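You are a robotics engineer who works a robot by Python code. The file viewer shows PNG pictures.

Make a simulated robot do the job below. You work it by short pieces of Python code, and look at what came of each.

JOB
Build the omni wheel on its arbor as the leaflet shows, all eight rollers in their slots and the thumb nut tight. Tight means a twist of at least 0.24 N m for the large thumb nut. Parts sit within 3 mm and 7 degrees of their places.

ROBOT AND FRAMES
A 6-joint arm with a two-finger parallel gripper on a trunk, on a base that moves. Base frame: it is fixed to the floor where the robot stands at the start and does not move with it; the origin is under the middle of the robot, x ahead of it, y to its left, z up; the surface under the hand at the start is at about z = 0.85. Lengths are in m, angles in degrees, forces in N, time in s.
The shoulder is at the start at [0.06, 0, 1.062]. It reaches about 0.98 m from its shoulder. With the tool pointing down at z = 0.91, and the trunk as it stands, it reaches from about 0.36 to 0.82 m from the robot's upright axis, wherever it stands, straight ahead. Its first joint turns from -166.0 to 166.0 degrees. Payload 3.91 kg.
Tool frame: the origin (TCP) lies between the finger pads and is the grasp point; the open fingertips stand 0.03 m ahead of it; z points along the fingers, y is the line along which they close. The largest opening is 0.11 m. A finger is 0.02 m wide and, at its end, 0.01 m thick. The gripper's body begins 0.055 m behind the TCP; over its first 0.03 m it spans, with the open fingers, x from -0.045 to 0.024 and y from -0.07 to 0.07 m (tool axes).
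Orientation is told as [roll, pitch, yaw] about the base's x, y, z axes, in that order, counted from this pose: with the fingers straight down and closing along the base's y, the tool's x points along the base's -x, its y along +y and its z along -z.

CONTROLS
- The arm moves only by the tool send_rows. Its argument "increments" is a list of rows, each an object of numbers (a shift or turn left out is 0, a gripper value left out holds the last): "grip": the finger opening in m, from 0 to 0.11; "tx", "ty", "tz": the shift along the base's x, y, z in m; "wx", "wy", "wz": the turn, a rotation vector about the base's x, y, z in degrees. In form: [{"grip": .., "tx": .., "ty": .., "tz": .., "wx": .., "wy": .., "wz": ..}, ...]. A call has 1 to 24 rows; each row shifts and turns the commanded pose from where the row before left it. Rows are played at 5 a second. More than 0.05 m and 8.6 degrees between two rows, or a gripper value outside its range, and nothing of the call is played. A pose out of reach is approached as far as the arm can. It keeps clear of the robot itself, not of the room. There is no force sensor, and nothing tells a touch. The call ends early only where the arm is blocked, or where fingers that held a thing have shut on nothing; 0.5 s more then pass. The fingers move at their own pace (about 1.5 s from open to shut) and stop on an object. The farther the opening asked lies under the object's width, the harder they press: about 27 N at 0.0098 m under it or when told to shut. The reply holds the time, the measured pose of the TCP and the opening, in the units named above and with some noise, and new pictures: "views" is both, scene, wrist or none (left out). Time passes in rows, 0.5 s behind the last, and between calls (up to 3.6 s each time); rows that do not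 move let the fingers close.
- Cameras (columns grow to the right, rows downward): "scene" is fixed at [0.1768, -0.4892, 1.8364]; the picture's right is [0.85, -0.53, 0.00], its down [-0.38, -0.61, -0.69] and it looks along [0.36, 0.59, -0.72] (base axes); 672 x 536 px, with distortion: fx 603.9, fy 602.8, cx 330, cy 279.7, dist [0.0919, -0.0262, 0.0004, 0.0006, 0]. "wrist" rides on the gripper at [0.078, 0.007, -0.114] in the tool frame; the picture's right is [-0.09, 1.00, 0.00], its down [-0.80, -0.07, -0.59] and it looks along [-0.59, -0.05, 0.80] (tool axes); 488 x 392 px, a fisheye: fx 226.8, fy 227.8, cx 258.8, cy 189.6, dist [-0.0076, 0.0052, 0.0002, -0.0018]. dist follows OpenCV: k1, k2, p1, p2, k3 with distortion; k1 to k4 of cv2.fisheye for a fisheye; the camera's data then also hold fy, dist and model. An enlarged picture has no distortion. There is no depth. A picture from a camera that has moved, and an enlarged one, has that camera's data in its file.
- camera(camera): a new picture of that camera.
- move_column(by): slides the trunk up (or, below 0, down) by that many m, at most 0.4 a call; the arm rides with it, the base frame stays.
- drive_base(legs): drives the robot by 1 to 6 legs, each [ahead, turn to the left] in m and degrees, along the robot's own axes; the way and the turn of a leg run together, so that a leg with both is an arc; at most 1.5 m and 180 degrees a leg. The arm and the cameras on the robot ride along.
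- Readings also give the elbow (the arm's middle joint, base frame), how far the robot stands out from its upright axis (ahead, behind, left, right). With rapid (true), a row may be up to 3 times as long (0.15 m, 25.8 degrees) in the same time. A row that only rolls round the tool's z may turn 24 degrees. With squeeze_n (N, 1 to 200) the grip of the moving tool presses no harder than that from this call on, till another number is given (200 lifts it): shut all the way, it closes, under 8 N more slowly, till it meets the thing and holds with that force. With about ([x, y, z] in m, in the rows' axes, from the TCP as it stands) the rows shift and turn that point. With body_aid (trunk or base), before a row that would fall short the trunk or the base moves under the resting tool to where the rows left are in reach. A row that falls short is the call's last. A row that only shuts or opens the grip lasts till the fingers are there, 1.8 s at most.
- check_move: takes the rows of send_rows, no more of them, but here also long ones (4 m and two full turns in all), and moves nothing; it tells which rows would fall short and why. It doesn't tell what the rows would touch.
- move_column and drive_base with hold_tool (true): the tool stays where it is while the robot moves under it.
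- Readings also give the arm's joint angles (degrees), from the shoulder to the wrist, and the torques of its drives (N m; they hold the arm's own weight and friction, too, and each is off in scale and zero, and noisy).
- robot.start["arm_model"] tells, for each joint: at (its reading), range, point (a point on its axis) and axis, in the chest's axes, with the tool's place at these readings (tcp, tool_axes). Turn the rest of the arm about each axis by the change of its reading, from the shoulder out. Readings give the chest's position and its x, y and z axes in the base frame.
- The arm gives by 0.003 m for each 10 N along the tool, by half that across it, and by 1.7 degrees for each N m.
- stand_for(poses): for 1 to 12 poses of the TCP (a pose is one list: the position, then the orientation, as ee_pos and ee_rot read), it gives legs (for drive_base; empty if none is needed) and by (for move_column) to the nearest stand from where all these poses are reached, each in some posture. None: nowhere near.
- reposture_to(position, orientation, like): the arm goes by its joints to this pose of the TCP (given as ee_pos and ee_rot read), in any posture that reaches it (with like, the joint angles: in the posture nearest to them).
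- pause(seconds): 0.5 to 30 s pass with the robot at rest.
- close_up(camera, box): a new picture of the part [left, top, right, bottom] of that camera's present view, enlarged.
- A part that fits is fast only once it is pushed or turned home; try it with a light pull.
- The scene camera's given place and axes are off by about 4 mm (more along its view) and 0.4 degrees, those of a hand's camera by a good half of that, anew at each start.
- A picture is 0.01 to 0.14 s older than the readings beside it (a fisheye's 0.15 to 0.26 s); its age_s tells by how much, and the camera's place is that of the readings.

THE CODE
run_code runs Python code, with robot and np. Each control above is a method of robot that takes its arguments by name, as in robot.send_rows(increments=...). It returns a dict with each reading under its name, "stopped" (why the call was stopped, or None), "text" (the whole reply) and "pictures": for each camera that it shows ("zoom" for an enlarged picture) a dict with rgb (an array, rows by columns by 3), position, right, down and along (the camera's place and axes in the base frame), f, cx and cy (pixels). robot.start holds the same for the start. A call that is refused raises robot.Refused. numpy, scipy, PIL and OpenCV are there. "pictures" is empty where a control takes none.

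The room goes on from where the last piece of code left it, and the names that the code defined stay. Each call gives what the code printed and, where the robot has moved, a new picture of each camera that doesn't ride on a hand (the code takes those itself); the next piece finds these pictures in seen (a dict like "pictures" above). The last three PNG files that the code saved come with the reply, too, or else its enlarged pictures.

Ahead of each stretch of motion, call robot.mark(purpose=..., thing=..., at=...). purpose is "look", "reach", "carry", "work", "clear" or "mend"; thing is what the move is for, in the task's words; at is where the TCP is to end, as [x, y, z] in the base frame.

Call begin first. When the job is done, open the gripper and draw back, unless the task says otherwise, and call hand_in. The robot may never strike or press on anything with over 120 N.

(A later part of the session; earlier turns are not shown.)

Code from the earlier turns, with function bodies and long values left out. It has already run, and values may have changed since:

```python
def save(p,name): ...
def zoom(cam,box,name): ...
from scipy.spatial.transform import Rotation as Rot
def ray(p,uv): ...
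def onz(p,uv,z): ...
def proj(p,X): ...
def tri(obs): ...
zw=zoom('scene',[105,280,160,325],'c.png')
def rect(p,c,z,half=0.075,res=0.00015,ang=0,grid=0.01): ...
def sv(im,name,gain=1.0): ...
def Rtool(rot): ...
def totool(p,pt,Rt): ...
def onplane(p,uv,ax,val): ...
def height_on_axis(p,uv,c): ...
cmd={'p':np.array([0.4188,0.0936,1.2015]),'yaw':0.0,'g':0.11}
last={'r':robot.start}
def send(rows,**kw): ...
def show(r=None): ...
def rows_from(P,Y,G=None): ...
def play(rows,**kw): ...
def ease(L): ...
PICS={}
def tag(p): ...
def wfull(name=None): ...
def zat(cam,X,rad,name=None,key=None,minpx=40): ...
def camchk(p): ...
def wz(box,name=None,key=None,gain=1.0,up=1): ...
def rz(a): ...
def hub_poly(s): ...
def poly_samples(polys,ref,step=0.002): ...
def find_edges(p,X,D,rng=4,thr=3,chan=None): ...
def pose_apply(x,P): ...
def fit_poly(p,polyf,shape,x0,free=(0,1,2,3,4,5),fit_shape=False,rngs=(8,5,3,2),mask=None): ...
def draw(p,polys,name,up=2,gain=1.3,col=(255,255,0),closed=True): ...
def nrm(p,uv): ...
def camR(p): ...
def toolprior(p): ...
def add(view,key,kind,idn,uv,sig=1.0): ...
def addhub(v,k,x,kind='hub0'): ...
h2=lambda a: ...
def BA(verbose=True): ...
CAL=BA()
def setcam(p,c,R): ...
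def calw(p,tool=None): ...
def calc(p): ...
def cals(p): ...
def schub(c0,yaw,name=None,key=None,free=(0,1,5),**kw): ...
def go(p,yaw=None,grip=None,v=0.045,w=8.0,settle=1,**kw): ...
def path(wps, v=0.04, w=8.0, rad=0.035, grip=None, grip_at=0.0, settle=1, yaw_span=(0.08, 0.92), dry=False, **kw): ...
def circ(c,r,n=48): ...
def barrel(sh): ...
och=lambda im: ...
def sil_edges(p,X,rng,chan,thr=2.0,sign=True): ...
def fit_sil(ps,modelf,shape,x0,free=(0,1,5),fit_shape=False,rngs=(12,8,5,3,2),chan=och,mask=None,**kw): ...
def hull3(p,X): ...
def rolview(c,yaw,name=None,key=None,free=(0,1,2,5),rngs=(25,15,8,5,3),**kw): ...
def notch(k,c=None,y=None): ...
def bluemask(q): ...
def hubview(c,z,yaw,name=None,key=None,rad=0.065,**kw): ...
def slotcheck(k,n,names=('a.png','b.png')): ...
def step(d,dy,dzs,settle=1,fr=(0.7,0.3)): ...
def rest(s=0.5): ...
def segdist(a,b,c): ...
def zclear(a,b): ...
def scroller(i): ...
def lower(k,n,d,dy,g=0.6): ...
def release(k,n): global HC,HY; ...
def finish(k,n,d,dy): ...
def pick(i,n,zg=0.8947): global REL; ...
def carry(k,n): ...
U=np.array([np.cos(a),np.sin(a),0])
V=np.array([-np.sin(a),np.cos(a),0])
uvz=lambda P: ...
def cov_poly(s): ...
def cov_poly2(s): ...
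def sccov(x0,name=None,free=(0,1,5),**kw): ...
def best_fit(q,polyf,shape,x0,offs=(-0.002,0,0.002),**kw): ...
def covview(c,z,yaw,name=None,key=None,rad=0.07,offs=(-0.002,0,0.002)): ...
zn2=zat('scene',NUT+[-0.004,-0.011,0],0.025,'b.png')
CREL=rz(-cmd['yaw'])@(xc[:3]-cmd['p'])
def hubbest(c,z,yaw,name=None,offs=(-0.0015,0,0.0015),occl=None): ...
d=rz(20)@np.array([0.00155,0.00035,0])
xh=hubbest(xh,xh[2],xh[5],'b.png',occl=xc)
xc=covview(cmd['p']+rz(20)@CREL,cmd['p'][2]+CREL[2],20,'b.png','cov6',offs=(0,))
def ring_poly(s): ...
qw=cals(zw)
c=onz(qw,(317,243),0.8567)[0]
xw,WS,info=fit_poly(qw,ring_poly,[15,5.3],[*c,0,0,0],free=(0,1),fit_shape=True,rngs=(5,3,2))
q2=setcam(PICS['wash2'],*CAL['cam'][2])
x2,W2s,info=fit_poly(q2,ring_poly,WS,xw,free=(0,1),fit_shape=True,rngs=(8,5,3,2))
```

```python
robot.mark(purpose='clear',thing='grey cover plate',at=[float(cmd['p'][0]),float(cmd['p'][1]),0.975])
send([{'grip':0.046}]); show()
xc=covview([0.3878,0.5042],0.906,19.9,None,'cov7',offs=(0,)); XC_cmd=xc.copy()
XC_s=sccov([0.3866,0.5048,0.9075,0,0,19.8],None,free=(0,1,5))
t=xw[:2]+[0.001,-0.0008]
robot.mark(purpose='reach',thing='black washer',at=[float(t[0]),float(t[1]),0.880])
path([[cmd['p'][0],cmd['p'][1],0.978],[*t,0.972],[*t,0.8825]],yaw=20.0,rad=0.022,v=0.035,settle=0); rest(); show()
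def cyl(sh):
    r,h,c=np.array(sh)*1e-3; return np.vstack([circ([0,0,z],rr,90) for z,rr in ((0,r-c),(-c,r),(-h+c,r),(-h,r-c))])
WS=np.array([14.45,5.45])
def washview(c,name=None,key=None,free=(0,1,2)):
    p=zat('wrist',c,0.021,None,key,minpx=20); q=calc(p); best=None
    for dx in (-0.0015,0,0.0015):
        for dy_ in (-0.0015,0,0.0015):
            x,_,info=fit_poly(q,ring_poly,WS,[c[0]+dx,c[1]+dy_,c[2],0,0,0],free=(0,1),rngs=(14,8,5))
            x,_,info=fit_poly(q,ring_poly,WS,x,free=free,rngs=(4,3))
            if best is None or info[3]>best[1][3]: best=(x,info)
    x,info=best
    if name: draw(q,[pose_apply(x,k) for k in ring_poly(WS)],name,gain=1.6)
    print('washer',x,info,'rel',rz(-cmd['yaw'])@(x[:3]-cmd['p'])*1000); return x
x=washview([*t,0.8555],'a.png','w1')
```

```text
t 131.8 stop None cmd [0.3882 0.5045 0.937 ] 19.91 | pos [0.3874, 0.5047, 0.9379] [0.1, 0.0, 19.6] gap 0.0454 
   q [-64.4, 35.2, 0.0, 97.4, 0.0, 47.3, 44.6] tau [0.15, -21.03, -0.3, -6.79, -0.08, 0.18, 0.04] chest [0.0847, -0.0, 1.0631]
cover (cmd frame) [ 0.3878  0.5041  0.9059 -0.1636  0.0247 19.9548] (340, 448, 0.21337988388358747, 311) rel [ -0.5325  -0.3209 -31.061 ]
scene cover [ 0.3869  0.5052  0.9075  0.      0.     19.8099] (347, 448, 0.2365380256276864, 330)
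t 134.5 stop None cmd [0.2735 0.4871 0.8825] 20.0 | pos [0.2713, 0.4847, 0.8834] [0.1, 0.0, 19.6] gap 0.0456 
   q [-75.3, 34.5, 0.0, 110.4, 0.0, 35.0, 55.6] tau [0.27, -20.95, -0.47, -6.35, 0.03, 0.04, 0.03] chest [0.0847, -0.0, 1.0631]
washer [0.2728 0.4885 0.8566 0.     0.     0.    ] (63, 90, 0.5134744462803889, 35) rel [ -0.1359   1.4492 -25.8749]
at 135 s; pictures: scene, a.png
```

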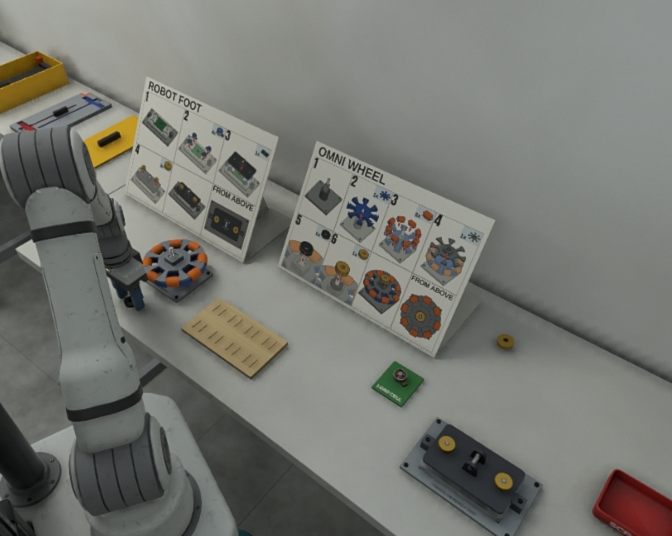

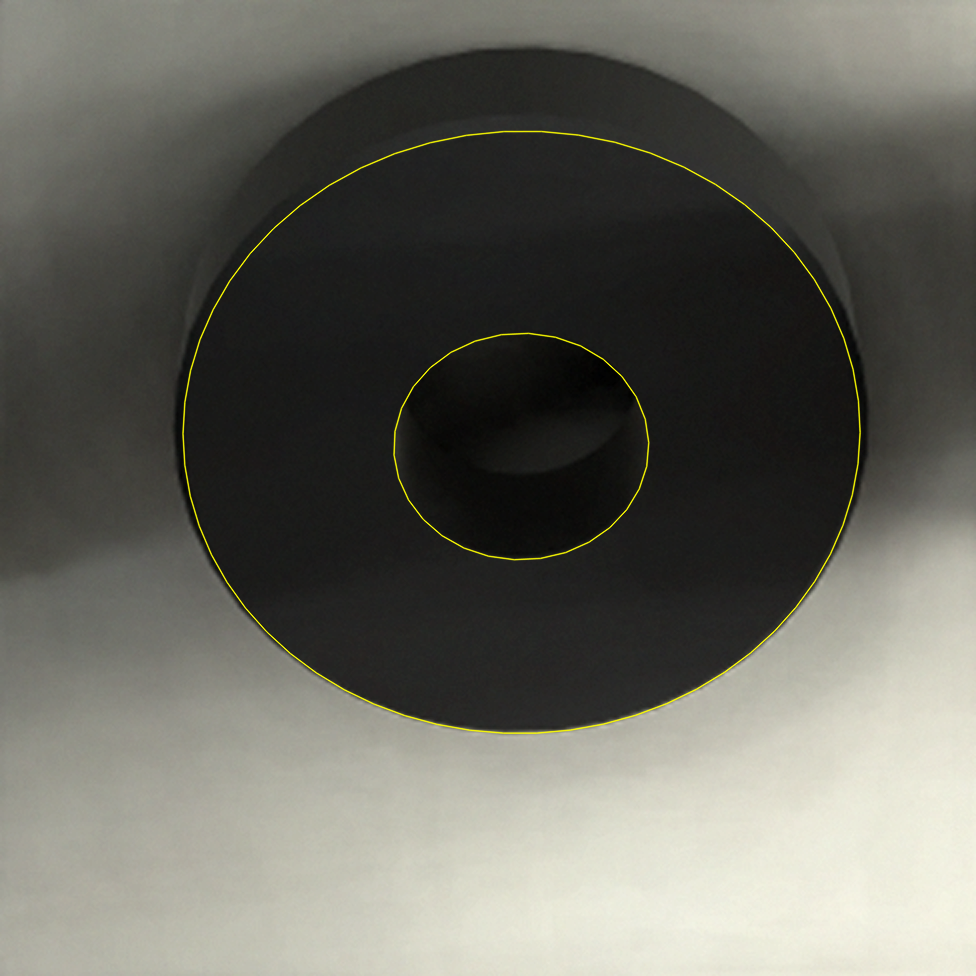

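```python
dark=lambda im:-40*np.log(im.mean(2)+8)
def washsil(key,x0,name=None,free=(0,1,2)):
    q=calc(PICS[key]); yaw=cmd['yaw']
    m=lambda p,M,e: np.abs((M@rz(yaw))[:,1])<(0.0125 if last['r']['finger_gap']<0.035 else 1)
    x,_,info=fit_sil([q],cyl,[15,8,0.55],x0,free=free,rngs=(6,4,3),chan=dark,thr=1.0,mask=m)
    if name: draw(q,[hull3(q,pose_apply(x,cyl([15,8,0.55])))]+[pose_apply(x,k) for k in ring_poly(WS)],name,gain=1.6)
    print('washer sil',x,info,'rel',rz(-yaw)@(x[:3]-cmd['p'])*1000); return x
xs_=washsil('w1',x)
e=(x[:3]+xs_[:3])/2-cmd['p']; dz=e[2]+0.0238; print(dz); assert -0.0045<dz<0
send([{'tx':float(e[0]*0.6),'ty':float(e[1]*0.6),'tz':float(dz),'grip':0.036},{'grip':0.0}],squeeze_n=18); show()
x=washview(x[:3],None,'w2'); xs_=washsil('w2',x,'a.png')
```

```text
washer sil [0.2735 0.4886 0.8551 0.     0.     0.    ] (141, 0.2) rel [  0.5457   1.38   -27.367 ]
-0.002820939712615697
t 135.7 stop None cmd [0.2733 0.488  0.8797] 20.0 | pos [0.2713, 0.488, 0.8816] [0.1, 0.0, 20.0] gap 0.029 
   q [-75.4, 35.0, 0.0, 110.1, 0.0, 34.9, 55.4] tau [0.11, -19.95, 0.08, -6.57, 0.06, 0.07, 0.01] chest [0.0847, -0.0, 1.0631]
washer [0.2726 0.4878 0.8566 0.     0.     0.    ] (67, 90, 0.5547470545597104, 35) rel [ -0.7096   0.115  -23.1088]
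washer sil [0.2732 0.4879 0.8552 0.     0.     0.    ] (94, 0.19) rel [ -0.1334  -0.0152 -24.4354]
at 136 s; pictures: scene, a.png
```

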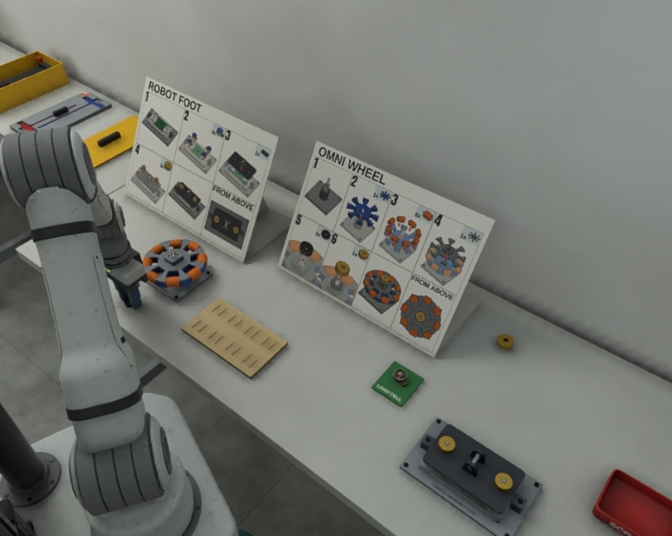

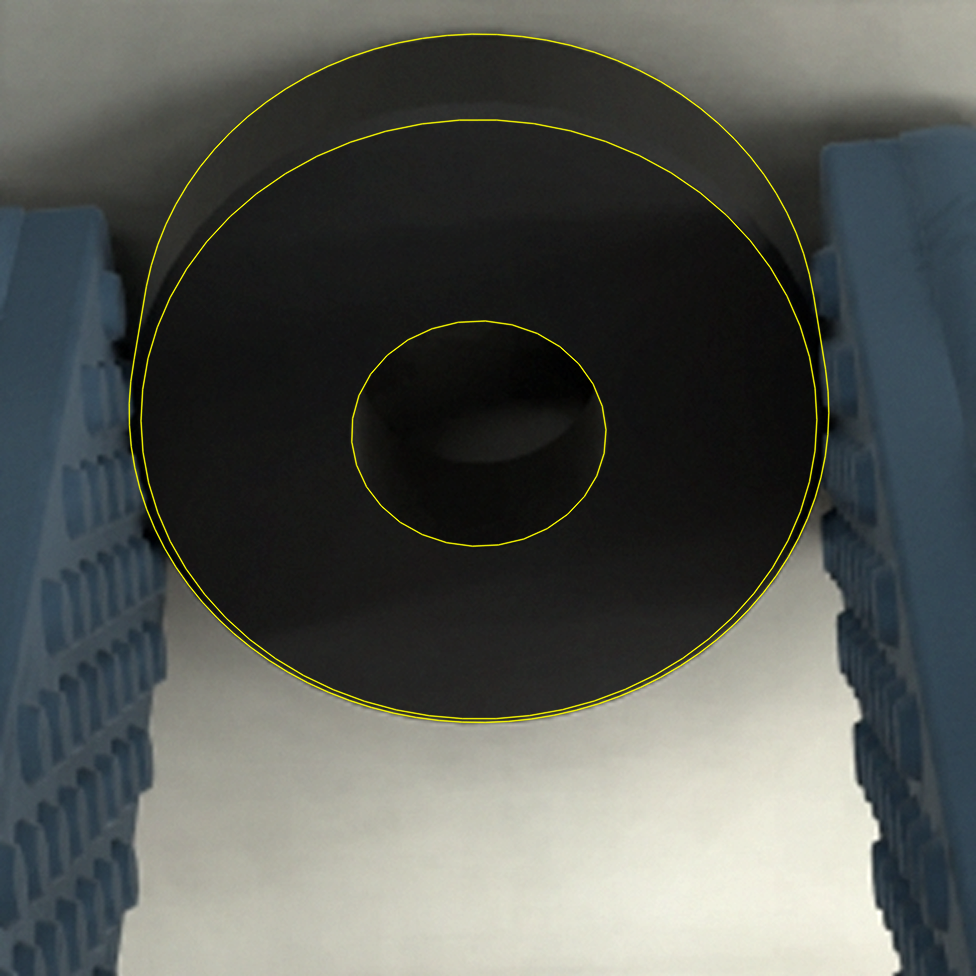

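```python
WREL=rz(-cmd['yaw'])@(xs_[:3]-cmd['p'])
disc=lambda s:[circ([0,0,0],s[0]*1e-3,24)]
XC_s=sccov([0.3867,0.5051,0.9072,0,0,19.8],None,free=(0,1,3,4,5))
qs_=cals(zat('scene',[0.389,0.492,0.942],0.02)); xs1,sh,info=fit_poly(qs_,disc,[4.0],[0.3866,0.5051,0.9423,0,0,0],free=(0,1),fit_shape=True,rngs=(6,4,3)); print(xs1,sh,info)
draw(qs_,[pose_apply(xs1,disc(sh)[0])],'a.png',up=1)
qw_=calc(PICS['cov7']); xw1,sh,info=fit_poly(qw_,disc,[4.0],[XC_cmd[0],XC_cmd[1],XC_cmd[2]+0.0354,0,0,0],free=(0,1),rngs=(4,3,2)); print(xw1,sh,info)
draw(qw_,[pose_apply(xw1,disc(sh)[0])],'b.png',up=2)
def inframe(q,x):
    R=Rot.from_euler('xyz',x[3:],degrees=True).as_matrix(); return totool(q,x[:3],R)
STUD,res=tri([(inframe(qs_,XC_s),proj(qs_,xs1[:3])),(inframe(qw_,XC_cmd),proj(qw_,xw1[:3]))]); print('stud in cover frame',STUD*1000,res)
t=np.array([0.3876,0.5040])-(rz(20)@WREL)[:2]
robot.mark(purpose='carry',thing='black washer onto the stud',at=[float(t[0]),float(t[1]),0.951])
path([[cmd['p'][0],cmd['p'][1],0.992],[*t,0.992],[*t,0.979]],rad=0.04,v=0.035,settle=0); rest(0.8); show()
xc=covview(XC_cmd,XC_cmd[2],19.9,'c.png','cov8')
p=zat('wrist',cmd['p']+rz(20)@WREL,0.022,None,'w3',minpx=20); xs_=washsil('w3',[*(cmd['p']+rz(20)@WREL),0,0,0])
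st_=pose_apply(xc,STUD[None])[0]; d=st_-(xs_[:3]-[0,0,0.008]); print('stud top - washer bottom',d*1000)
```

```text
scene cover [ 0.387   0.5056  0.9072 -0.0065  0.0575 19.8503] (427, 448, 0.22593327087589793, 416)
[0.3867 0.5054 0.9423 0.     0.     0.    ] [4.0243] (24, 24, 0.24130590255719156, 25)
[0.3873 0.5041 0.9413 0.     0.     0.    ] [4.] (24, 24, 0.19558643700880474, 24)
stud in cover frame [-0.252   0.1288 34.8953] [0.0001 0.0001]
t 138.6 stop None cmd [0.3877 0.5041 0.979 ] 20.0 | pos [0.3866, 0.5038, 0.9804] [0.1, 0.0, 20.0] gap 0.029 
   q [-64.4, 31.8, 0.0, 95.9, 0.0, 52.2, 44.3] tau [-0.12, -21.42, -0.33, -7.98, 0.03, 0.03, 0.07] chest [0.0847, -0.0, 1.0631]
cover (cmd frame) [ 0.3874  0.504   0.9066 -0.1996  0.0512 19.7776] (371, 448, 0.2283570380230016, 345) rel [ -0.3053   0.0644 -72.43  ]
washer sil [0.3878 0.504  0.9542 0.     0.     0.    ] (93, 0.36) rel [  0.076   -0.046  -24.8233]
stud top - washer bottom [-0.6886  0.1342 -4.7118]
at 139 s; pictures: scene, a.png, b.png, c.png
```

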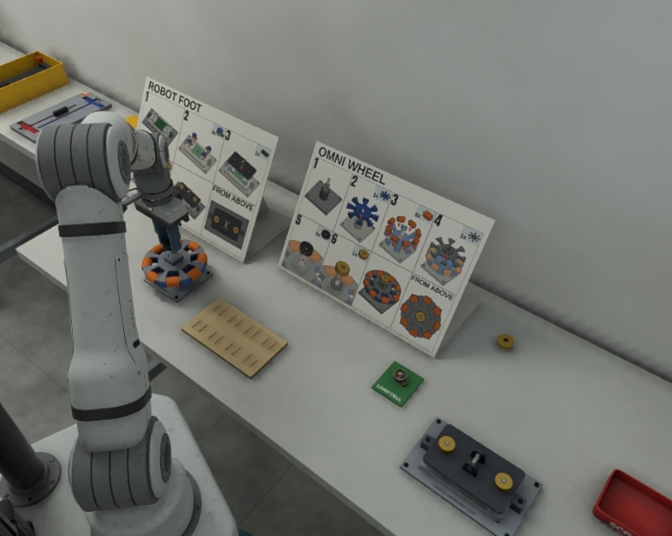

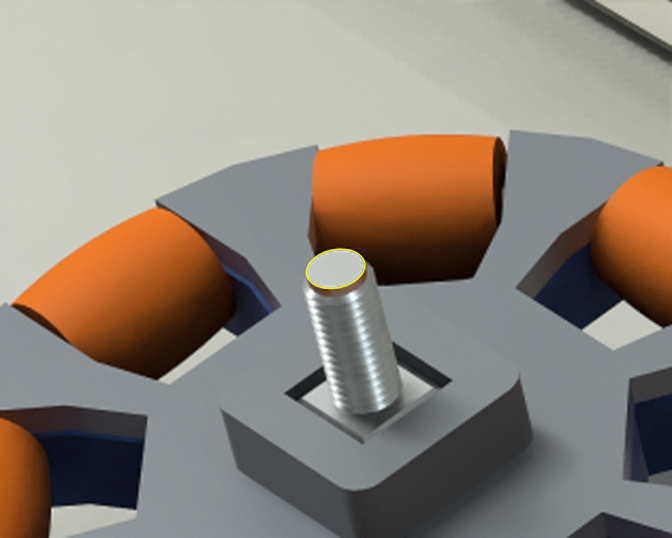

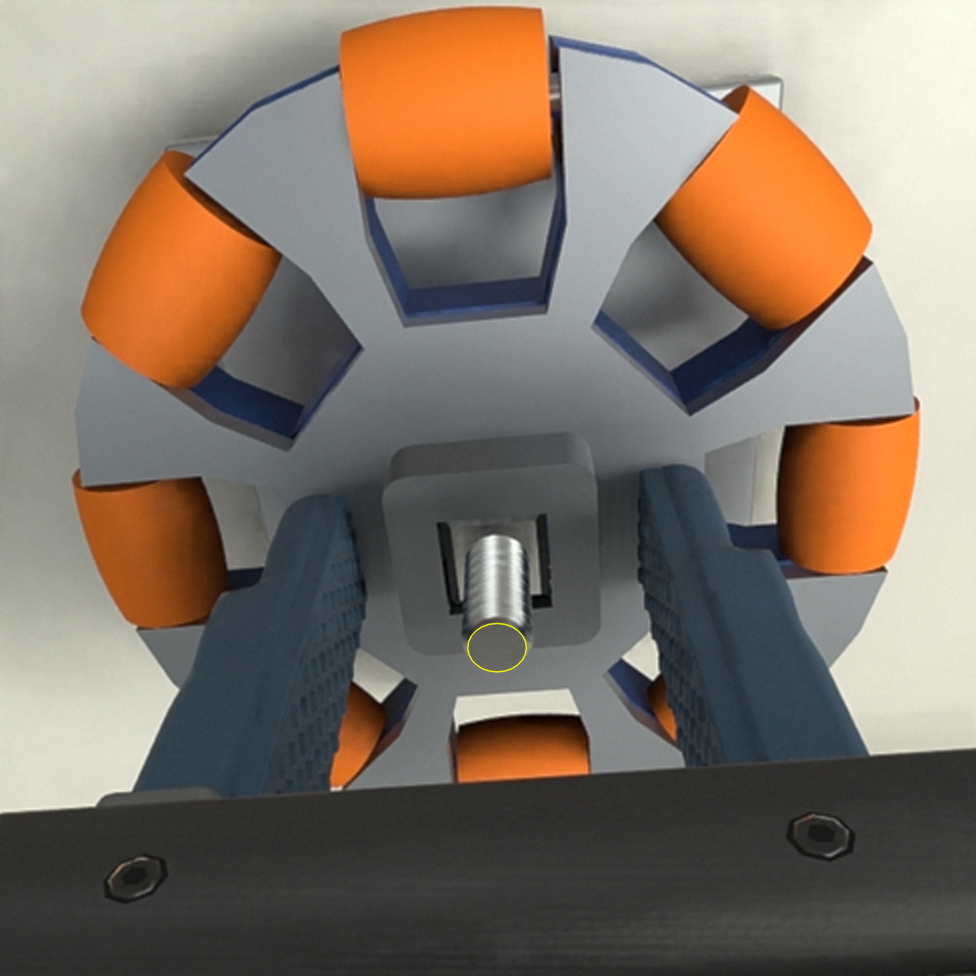

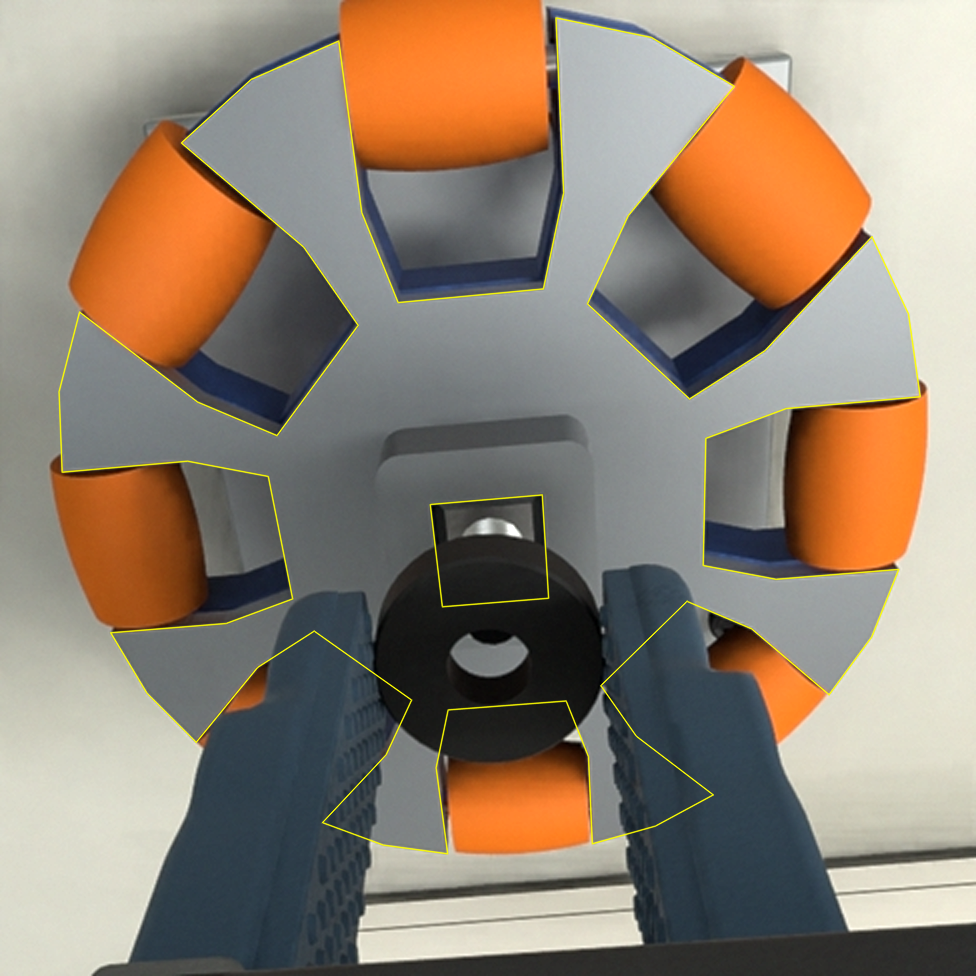

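```python
def washcheck(name=None):
    xc=covview(XC_cmd,XC_cmd[2],19.9,name,'cov9')
    p=zat('wrist',cmd['p']+rz(20)@WREL,0.022,None,'w4',minpx=20); w=washsil('w4',[*(cmd['p']+rz(20)@WREL),0,0,0])
    d=pose_apply(xc,STUD[None])[0]-(w[:3]-[0,0,0.008]); print('stud top - washer bottom',d*1000); return d,w[:3]-cmd['p']
step(np.array([-0.00045,0.0001,0]),0,[-0.002,-0.002,-0.003,-0.003],settle=0); rest()
d,w=washcheck()
assert d[2]>0.0038 and abs(w[2]-WREL[2])<0.001
go(cmd['p']-[0,0,0.0229-d[2]+0.0003],v=0.008,settle=0); rest(); show()
d,w=washcheck('a.png')
zat('scene',[0.389,0.492,0.927],0.035,'b.png');
```

```text
t 139.6 stop None cmd [0.3873 0.5042 0.969 ] 20.0 | pos [0.386, 0.5042, 0.9714] [0.1, 0.0, 20.0] gap 0.029 
   q [-64.4, 32.4, 0.0, 96.5, 0.1, 51.0, 44.3] tau [-0.08, -21.23, -0.39, -7.57, -0.15, 0.2, 0.07] chest [0.0848, 0.0002, 1.063]
cover (cmd frame) [ 0.3876  0.5046  0.906  -0.1807  0.032  19.7767] (363, 448, 0.23866084553409542, 347) rel [  0.452    0.3355 -62.9609]
washer sil [0.3874 0.5041 0.944  0.     0.     0.    ] (86, 0.19) rel [  0.1081  -0.0914 -24.9827]
stud top - washer bottom [-0.1225  0.6649  4.9166]
t 141.7 stop None cmd [0.3873 0.5042 0.9507] 20.0 | pos [0.3844, 0.5044, 0.9514] [0.1, 0.0, 20.0] gap 0.029 
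   q [-64.5, 33.9, 0.0, 97.2, 0.0, 48.8, 44.5] tau [-0.07, -22.1, -0.37, -7.5, 0.05, 0.06, 0.09] chest [0.0847, -0.0, 1.0631]
cover (cmd frame) [ 0.3882  0.5042  0.9061 -0.1939  0.0328 19.7844] (359, 448, 0.22667981639836776, 328) rel [  0.9054  -0.2705 -44.6297]
washer sil [0.3873 0.5041 0.9261 0.     0.     0.    ] (97, 0.19) rel [ -0.0108  -0.0517 -24.6289]
stud top - washer bottom [ 0.6339  0.2616 22.894 ]
at 142 s; pictures: scene, a.png, b.png
```

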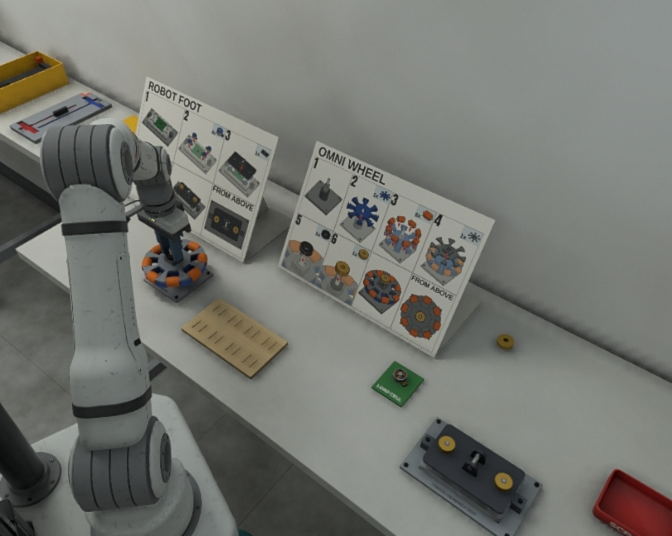

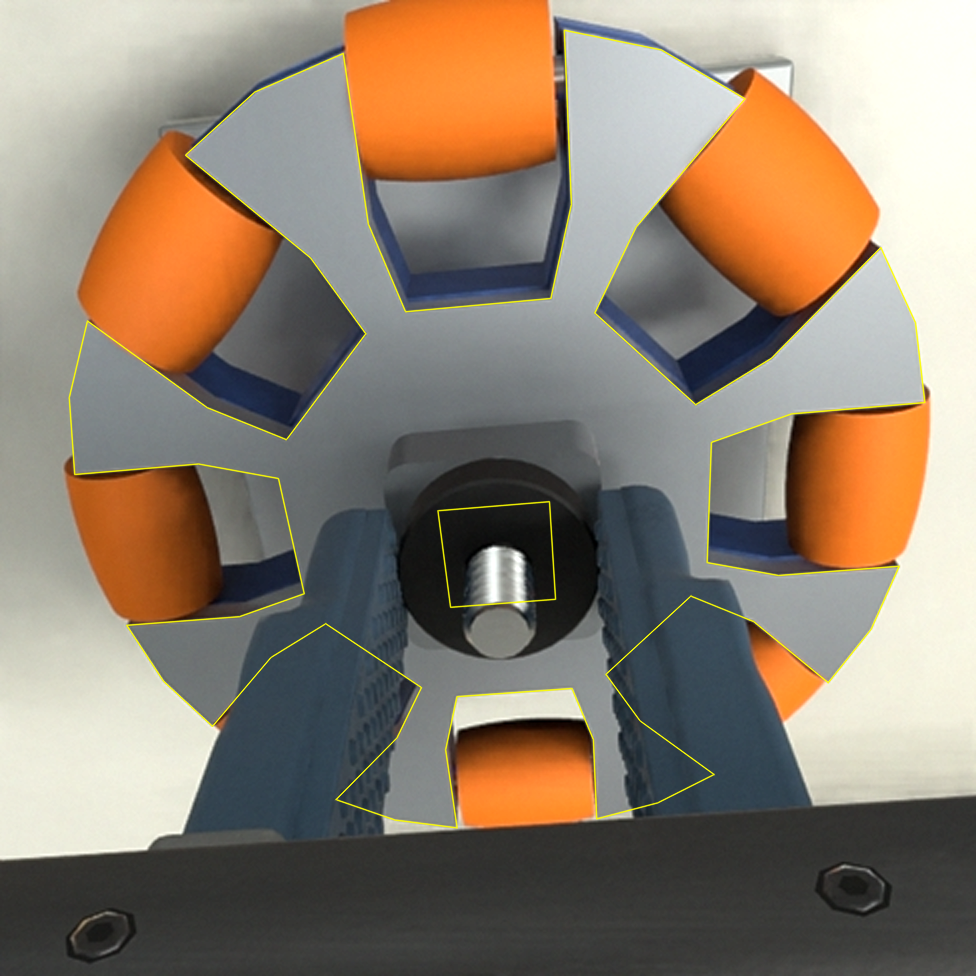

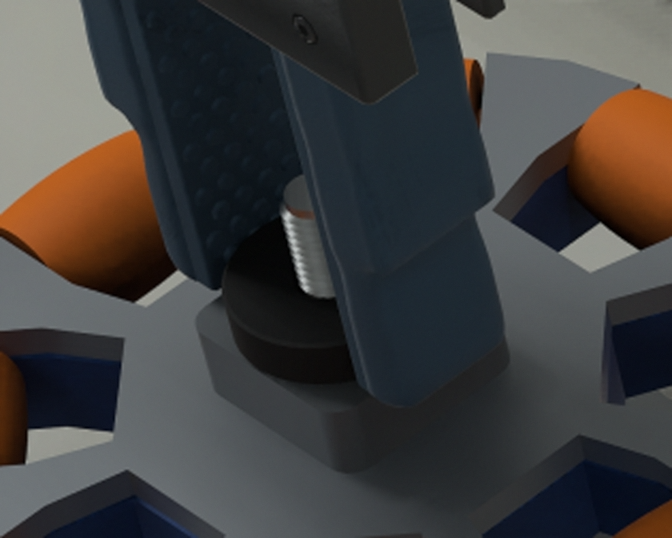

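```python
robot.mark(purpose='clear',thing='black washer',at=[float(cmd['p'][0]),float(cmd['p'][1]),0.99])
send([{'grip':0.05}]); show()
NUTc=np.array([0.8819,-0.0236,0.8645]); via=0.655*U-0.335*V
robot.mark(purpose='reach',thing='large thumb nut',at=[0.882,-0.0236,0.885])
wp=[[cmd['p'][0],cmd['p'][1],1.002],[via[0],via[1],0.995],[NUTc[0],NUTc[1],0.965],[NUTc[0],NUTc[1],0.935]]
tr,rows=path(wp,yaw=110,rad=0.05,v=0.045,dry=True,yaw_span=(0.06,0.74),settle=0)
print(np.c_[uvz(tr[:,:3]),tr[:,3]])
tot=np.array([NUTc[0],NUTc[1],0.965])-cmd['p']
print(robot.check_move(increments=[{'tz':0.05},{'tx':float(via[0]-cmd['p'][0]),'ty':float(via[1]-cmd['p'][1]),'wz':90},{'tx':float(NUTc[0]-via[0]),'ty':float(NUTc[1]-via[1]),'tz':-0.035},{'tz':-0.082}])['text'])
```

```text
t 142.5 stop None cmd [0.3873 0.5042 0.9507] 20.0 | pos [0.3845, 0.5045, 0.9512] [0.1, 0.0, 20.0] gap 0.05 
   q [-64.5, 34.0, 0.0, 97.2, 0.0, 48.8, 44.5] tau [-0.1, -21.53, -0.54, -7.85, 0.01, 0.02, 0.04] chest [0.0847, -0.0, 1.0631]
[[  0.5363   0.3413   0.9681  20.    ]
 [  0.5396   0.3227   0.9941  20.0094]
 [  0.547    0.2805   1.0011  26.3322]
 [  0.5545   0.2376   1.0009  32.8201]
 [  0.5621   0.1947   1.0005  39.308 ]
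 [  0.5696   0.1518   1.      45.7958]
 [  0.5771   0.1089   0.9996  52.2837]
 [  0.5846   0.066    0.9992  58.7716]
 [  0.5922   0.0231   0.9987  65.2595]
 [  0.5997  -0.0198   0.9983  71.7474]
 [  0.6072  -0.0627   0.9978  78.2353]
 [  0.6148  -0.1056   0.9974  84.7232]
 [  0.6223  -0.1485   0.9969  91.2111]
 [  0.6298  -0.1914   0.9965  97.699 ]
 [  0.6373  -0.2343   0.996  104.1869]
 [  0.6449  -0.2772   0.9956 110.    ]
 [  0.6628  -0.3156   0.9932 110.    ]
 [  0.7026  -0.3299   0.9863 110.    ]
 [  0.7454  -0.3289   0.9786 110.    ]
 [  0.788   -0.326    0.97   110.    ]
 [  0.8168  -0.3241   0.9517 110.    ]
 [  0.8206  -0.3238   0.935  110.    ]]
every row is in reach
at 143 s; pictures: scene
```

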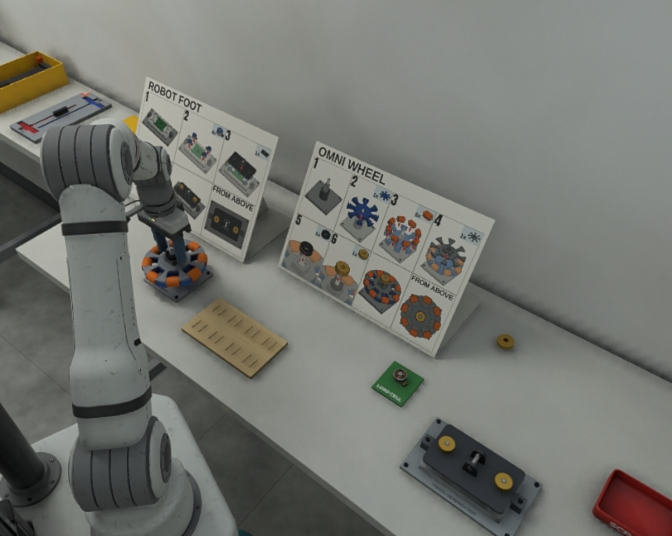

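```python
play(rows); rest(); show()
pn=zat('wrist',NUTc,0.026,'a.png','nut1',minpx=20)
zoom('scene',[440,190,640,370],'b.png')
zat('scene',[0.389,0.492,0.925],0.035,'c.png','swash');
```

```text
t 147.8 stop None cmd [ 0.8819 -0.0236  0.935 ] 110.0 | pos [0.8807, -0.025, 0.938] [0.0, -0.2, 109.9] gap 0.05 
   q [1.9, 62.0, 0.0, 45.2, 0.1, 72.8, -111.9] tau [0.0, -30.01, -0.54, -8.85, 0.0, -0.07, 0.08] chest [0.085, -0.0001, 1.0631]
at 148 s; pictures: scene, a.png, b.png, c.png
```

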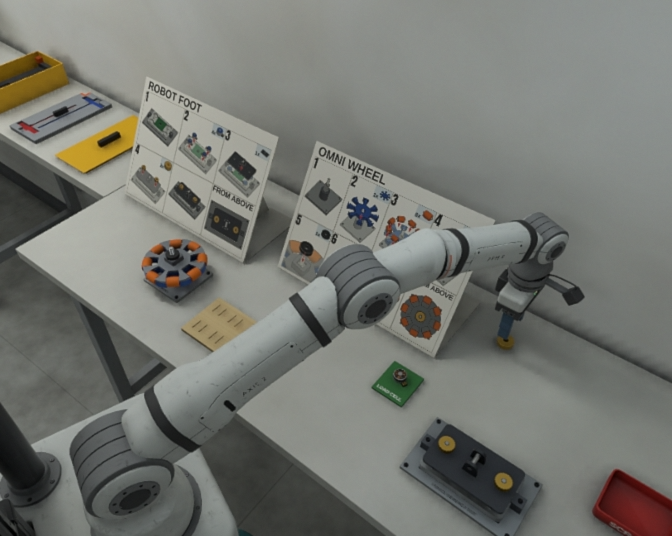

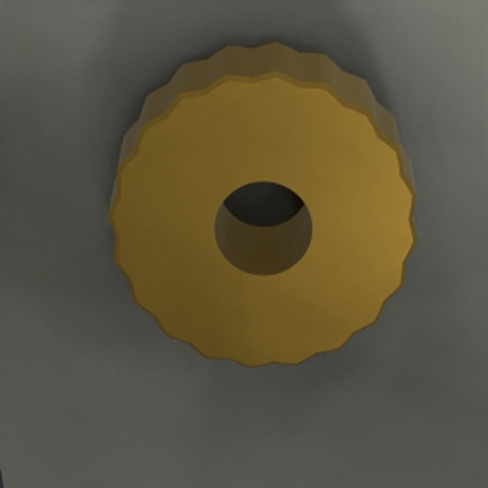

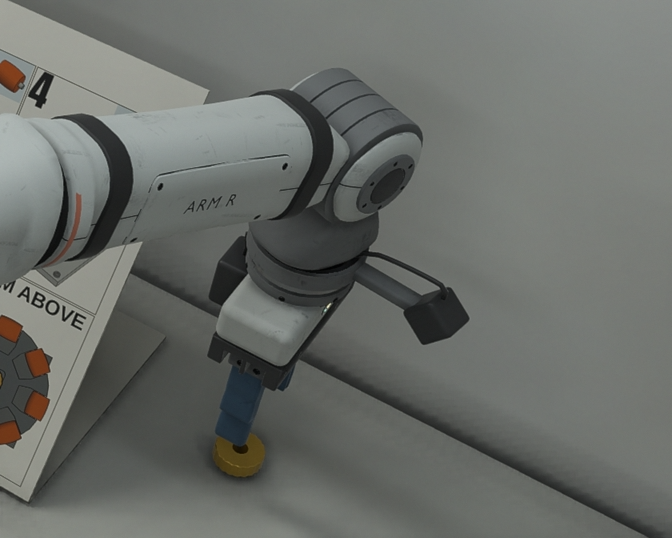

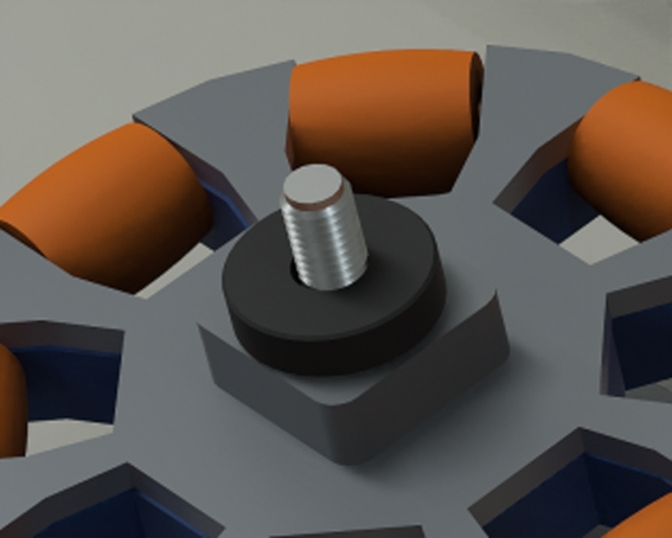

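```python
qn=calc(pn); c=onz(qn,(264,228),0.8625)[0]; print(c)
im=rect(qn,c,c[2],half=0.022,res=0.00005,ang=0,grid=0.005); sv(im,'a.png',1.3)
qz=cals(zn2); c2=onz(qz,(351,269.5),0.8629)[0]; print(c2)
sv(rect(qz,c2,c2[2],half=0.03,res=0.00006,ang=0,grid=0.005),'b.png',1.5)
```

```text
[ 0.8835 -0.0241  0.8625]
[ 0.8827 -0.0217  0.8629]
at 148 s; pictures: a.png, b.png
```

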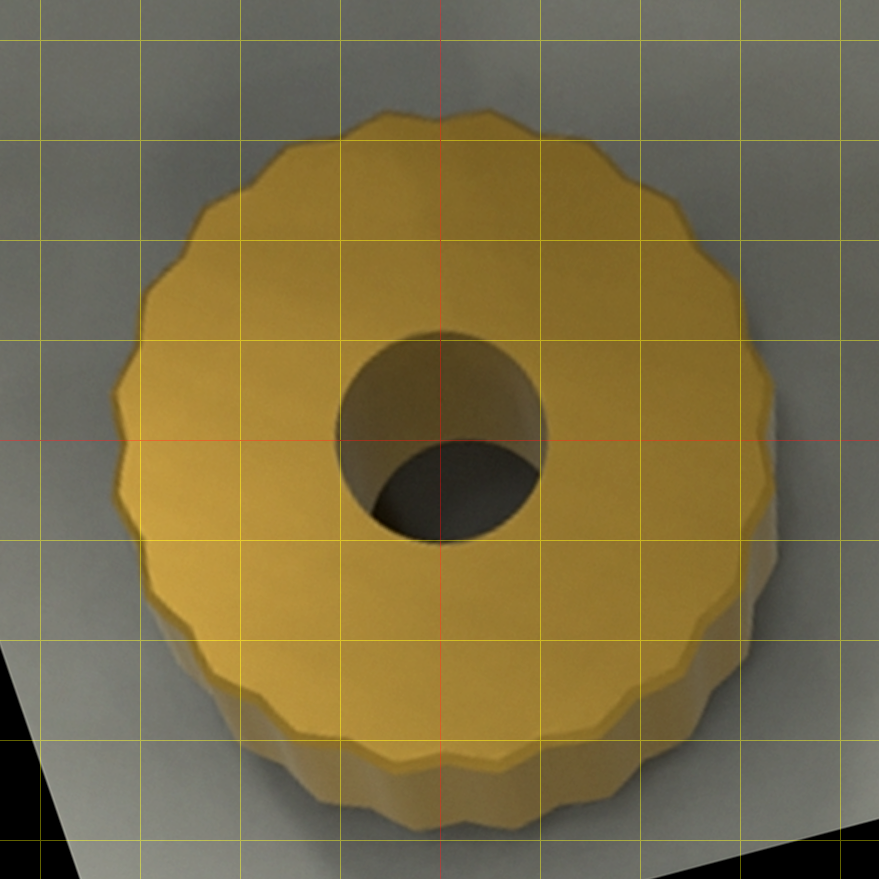

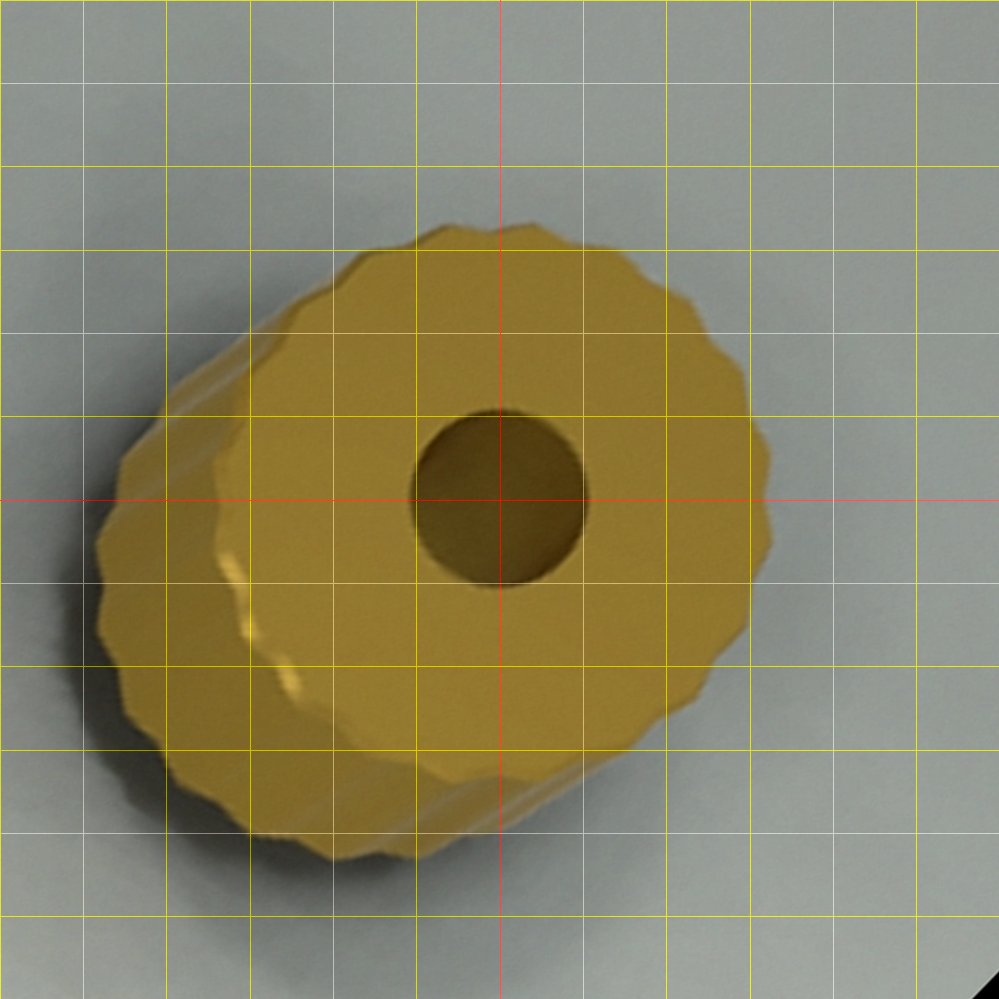

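```python
def nut_poly(s):
    t=np.radians(np.arange(40)*9); r=np.where(np.arange(40)%2==1,s[0],s[1])*1e-3
    return [np.c_[r*np.cos(t),r*np.sin(t),np.zeros(40)],circ([0,0,0],s[2]*1e-3,30)]
xz,NS,info=fit_poly(qz,nut_poly,[16.5,15.8,5.35],[*c2,0,0,0.3],free=(0,1,5),fit_shape=True,rngs=(4,3,2)); print(xz,NS,info)
xn,NS2,info=fit_poly(qn,nut_poly,[16.3,15.6,5.3],[*c,0,0,0.3],free=(0,1,5),fit_shape=True,rngs=(4,3,2)); print(xn,NS2,info)
NS=NS2*NS[2]/NS2[2]
xn,_,info=fit_poly(qn,nut_poly,NS,xn,free=(0,1,2,5),rngs=(4,3,2)); print(xn,NS,info)
draw(qn,[pose_apply(xn,k) for k in nut_poly(NS)],'a.png')
```

```text
[ 0.8827 -0.0216  0.8629  0.      0.      0.7677] [16.5782 15.8816  5.3791] (57, 70, 0.18603136165669373, 56)
[ 0.8836 -0.024   0.8625  0.      0.      0.8461] [16.4301 15.7359  5.331 ] (70, 70, 0.010623468927549567, 71)
[ 0.8834 -0.0233  0.8608  0.      0.      0.841 ] [16.5785 15.878   5.3791] (70, 70, 0.02440838823883386, 68)
at 148 s; pictures: a.png
```

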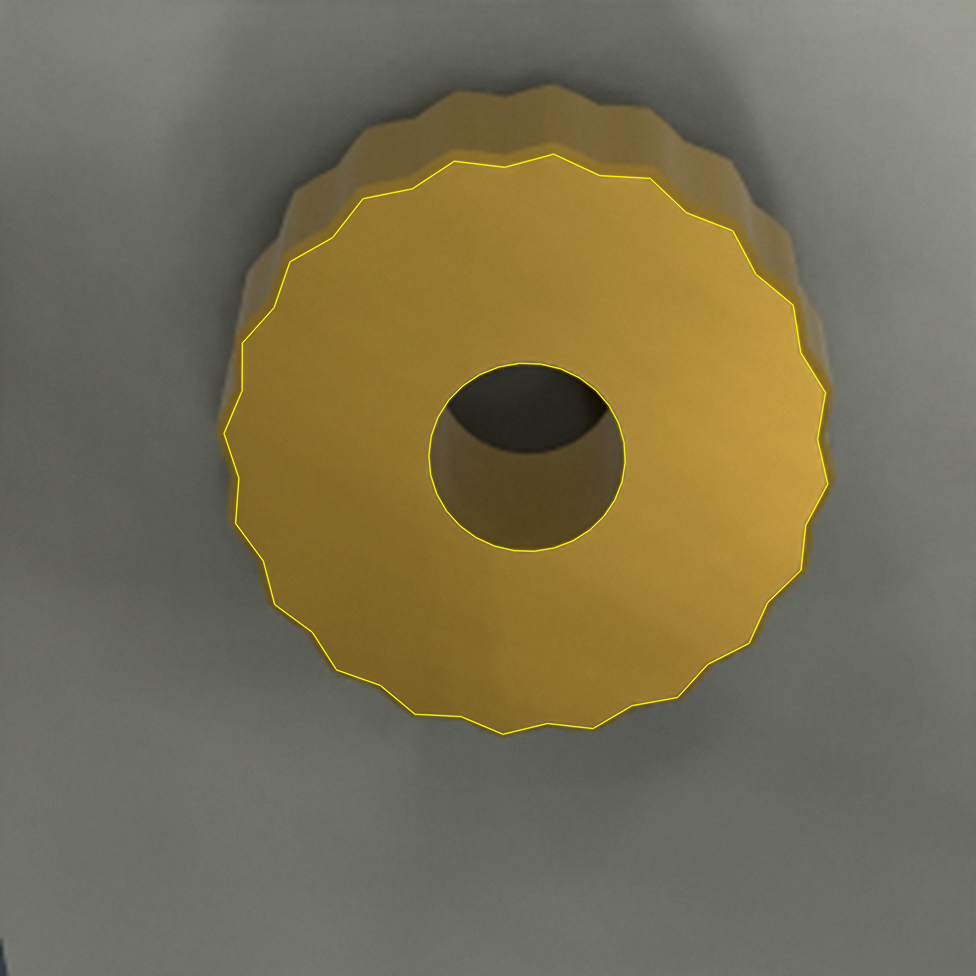

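```python
def nutview(x0,name=None,key=None,free=(0,1,2,5),offs=(-0.0015,0,0.0015),yaws=(0,),mask=None):
    p=zat('wrist',x0[:3],0.024,None,key,minpx=20); q=calc(p); best=None
    for dx in offs:
        for dy_ in offs:
          for yw in yaws:
            x,_,info=fit_poly(q,nut_poly,NS,np.array(x0)+[dx,dy_,0,0,0,yw],free=(0,1),rngs=(12,8),mask=mask)
            x,_,info=fit_poly(q,nut_poly,NS,x,free=free,rngs=(6,4,3),mask=mask)
            if best is None or info[3]>best[1][3]: best=(x,info)
    x,info=best
    if name: draw(q,[pose_apply(x,k) for k in nut_poly(NS)],name,gain=1.3)
    print('nut',x,info,'rel',rz(-cmd['yaw'])@(x[:3]-cmd['p'])*1000,'yaw rel',(x[5]-cmd['yaw']+9)%18-9); return x
go([0.8830,-0.0236,0.8828],yaw=108.85,v=0.02,settle=0); rest(); show()
xn=nutview(xn,'a.png','nut2')
```

```text
t 149.8 stop None cmd [ 0.883  -0.0236  0.8828] 108.85 | pos [0.8819, -0.0239, 0.8851] [0.1, -0.1, 108.6] gap 0.05 
   q [1.9, 65.5, 0.0, 46.5, 0.1, 68.1, -110.6] tau [0.22, -30.52, -0.21, -8.77, 0.03, 0.0, 0.06] chest [0.085, -0.0001, 1.0631]
nut [ 0.8834 -0.023   0.8622  0.      0.      1.1671] (66, 70, 0.20886493022448208, 64) rel [  0.4266  -0.6196 -20.6333] yaw rel 0.3171198372148041
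at 150 s; pictures: scene, a.png
```

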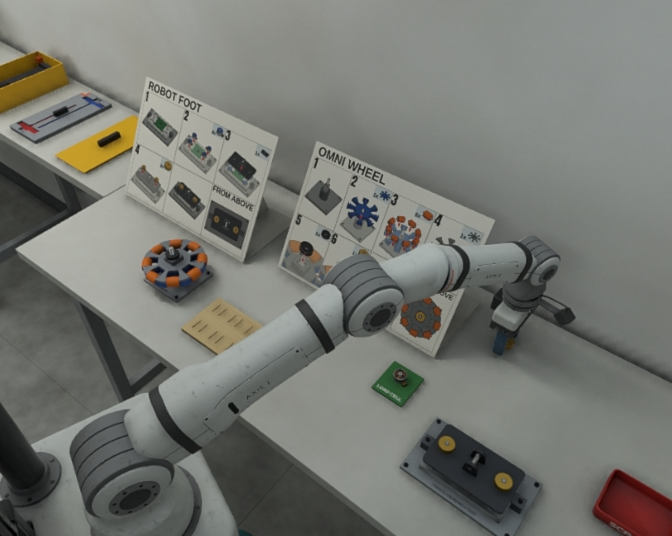

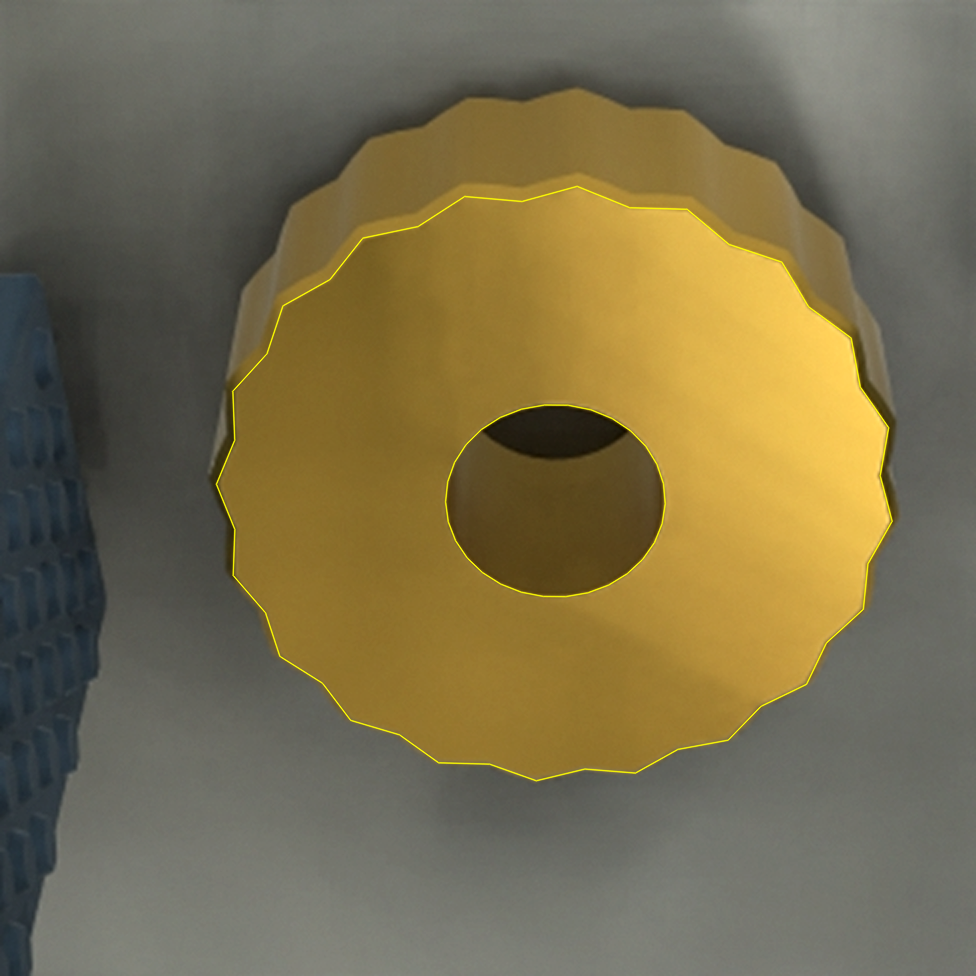

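```python
send([{'tx':0.0002,'ty':0.0004,'grip':0.04},{'grip':0.0}],squeeze_n=25); show()
xn=nutview(xn,None,'nut3',offs=(0,)); NREL=rz(-cmd['yaw'])@(xn[:3]-cmd['p']); NYR=xn[5]-cmd['yaw']
assert 0.031<last['r']['finger_gap']<0.0355
SC_=np.array([0.3874,0.5043]); Y0=229.0
t=SC_-(rz(Y0)@NREL)[:2]
robot.mark(purpose='carry',thing='large thumb nut onto the stud',at=[float(t[0]),float(t[1]),0.975])
wp=[[cmd['p'][0],cmd['p'][1],0.96],[via[0],via[1],0.995],[*t,1.002],[*t,0.982]]
path(wp,yaw=Y0,rad=0.045,v=0.042,yaw_span=(0.16,0.97),settle=0); rest(0.8); show()
def nutcheck(n1=None,n2=None,yaws=(0,)):
    xc=covview(XC_cmd,XC_cmd[2],19.9,n1,'covn')
    x=nutview([*(cmd['p']+rz(cmd['yaw'])@NREL),0,0,cmd['yaw']+NYR],n2,'nutn',offs=(0,),yaws=yaws)
    st_=pose_apply(xc,STUD[None])[0]; d=st_-x[:3]; print('stud top - nut top',d*1000,' nut top over cover',(x[2]-xc[2])*1000); return d,x,xc
d,xn,xc=nutcheck('a.png','b.png')
zat('scene',[0.389,0.492,0.945],0.035,'c.png');
```

```text
t 151.1 stop None cmd [ 0.8832 -0.0232  0.8828] 108.85 | pos [0.8815, -0.0233, 0.8849] [0.1, -0.1, 108.6] gap 0.0332 
   q [1.9, 65.5, 0.0, 46.6, 0.1, 68.0, -110.6] tau [-0.19, -29.37, -0.34, -8.56, 0.0, -0.01, 0.06] chest [0.0849, -0.0001, 1.0631]
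nut [ 0.8833 -0.0234  0.8626  0.      0.      0.7964] (67, 70, 0.22068270434106607, 67) rel [ -0.2255   0.0006 -20.1633] yaw rel -0.053577541092437286
t 157.2 stop None cmd [0.3873 0.5041 0.982 ] 229.0 | pos [0.387, 0.5037, 0.9856] [0.1, -0.3, -131.1] gap 0.0332 
   q [-64.5, 31.4, 0.0, 95.6, -0.1, 53.2, -164.3] tau [-0.39, -21.62, -0.58, -7.95, 0.01, -0.04, 0.05] chest [0.0847, -0.0, 1.0631]
cover (cmd frame) [ 0.3879  0.5049  0.904   0.366  -0.1046 19.8777] (298, 448, 0.03385665238654692, 275) rel [ -1.0501  -0.0316 -77.9629]
nut [  0.3873   0.5042   0.9615   0.       0.     120.9706] (66, 70, 0.1986432338034792, 58) rel [ -0.0896  -0.0439 -20.4742] yaw rel -0.029350715498026148
stud top - nut top [  0.3745   0.5209 -22.5938]  nut top over cover 57.48869235697796
at 157 s; pictures: scene, a.png, b.png, c.png
```

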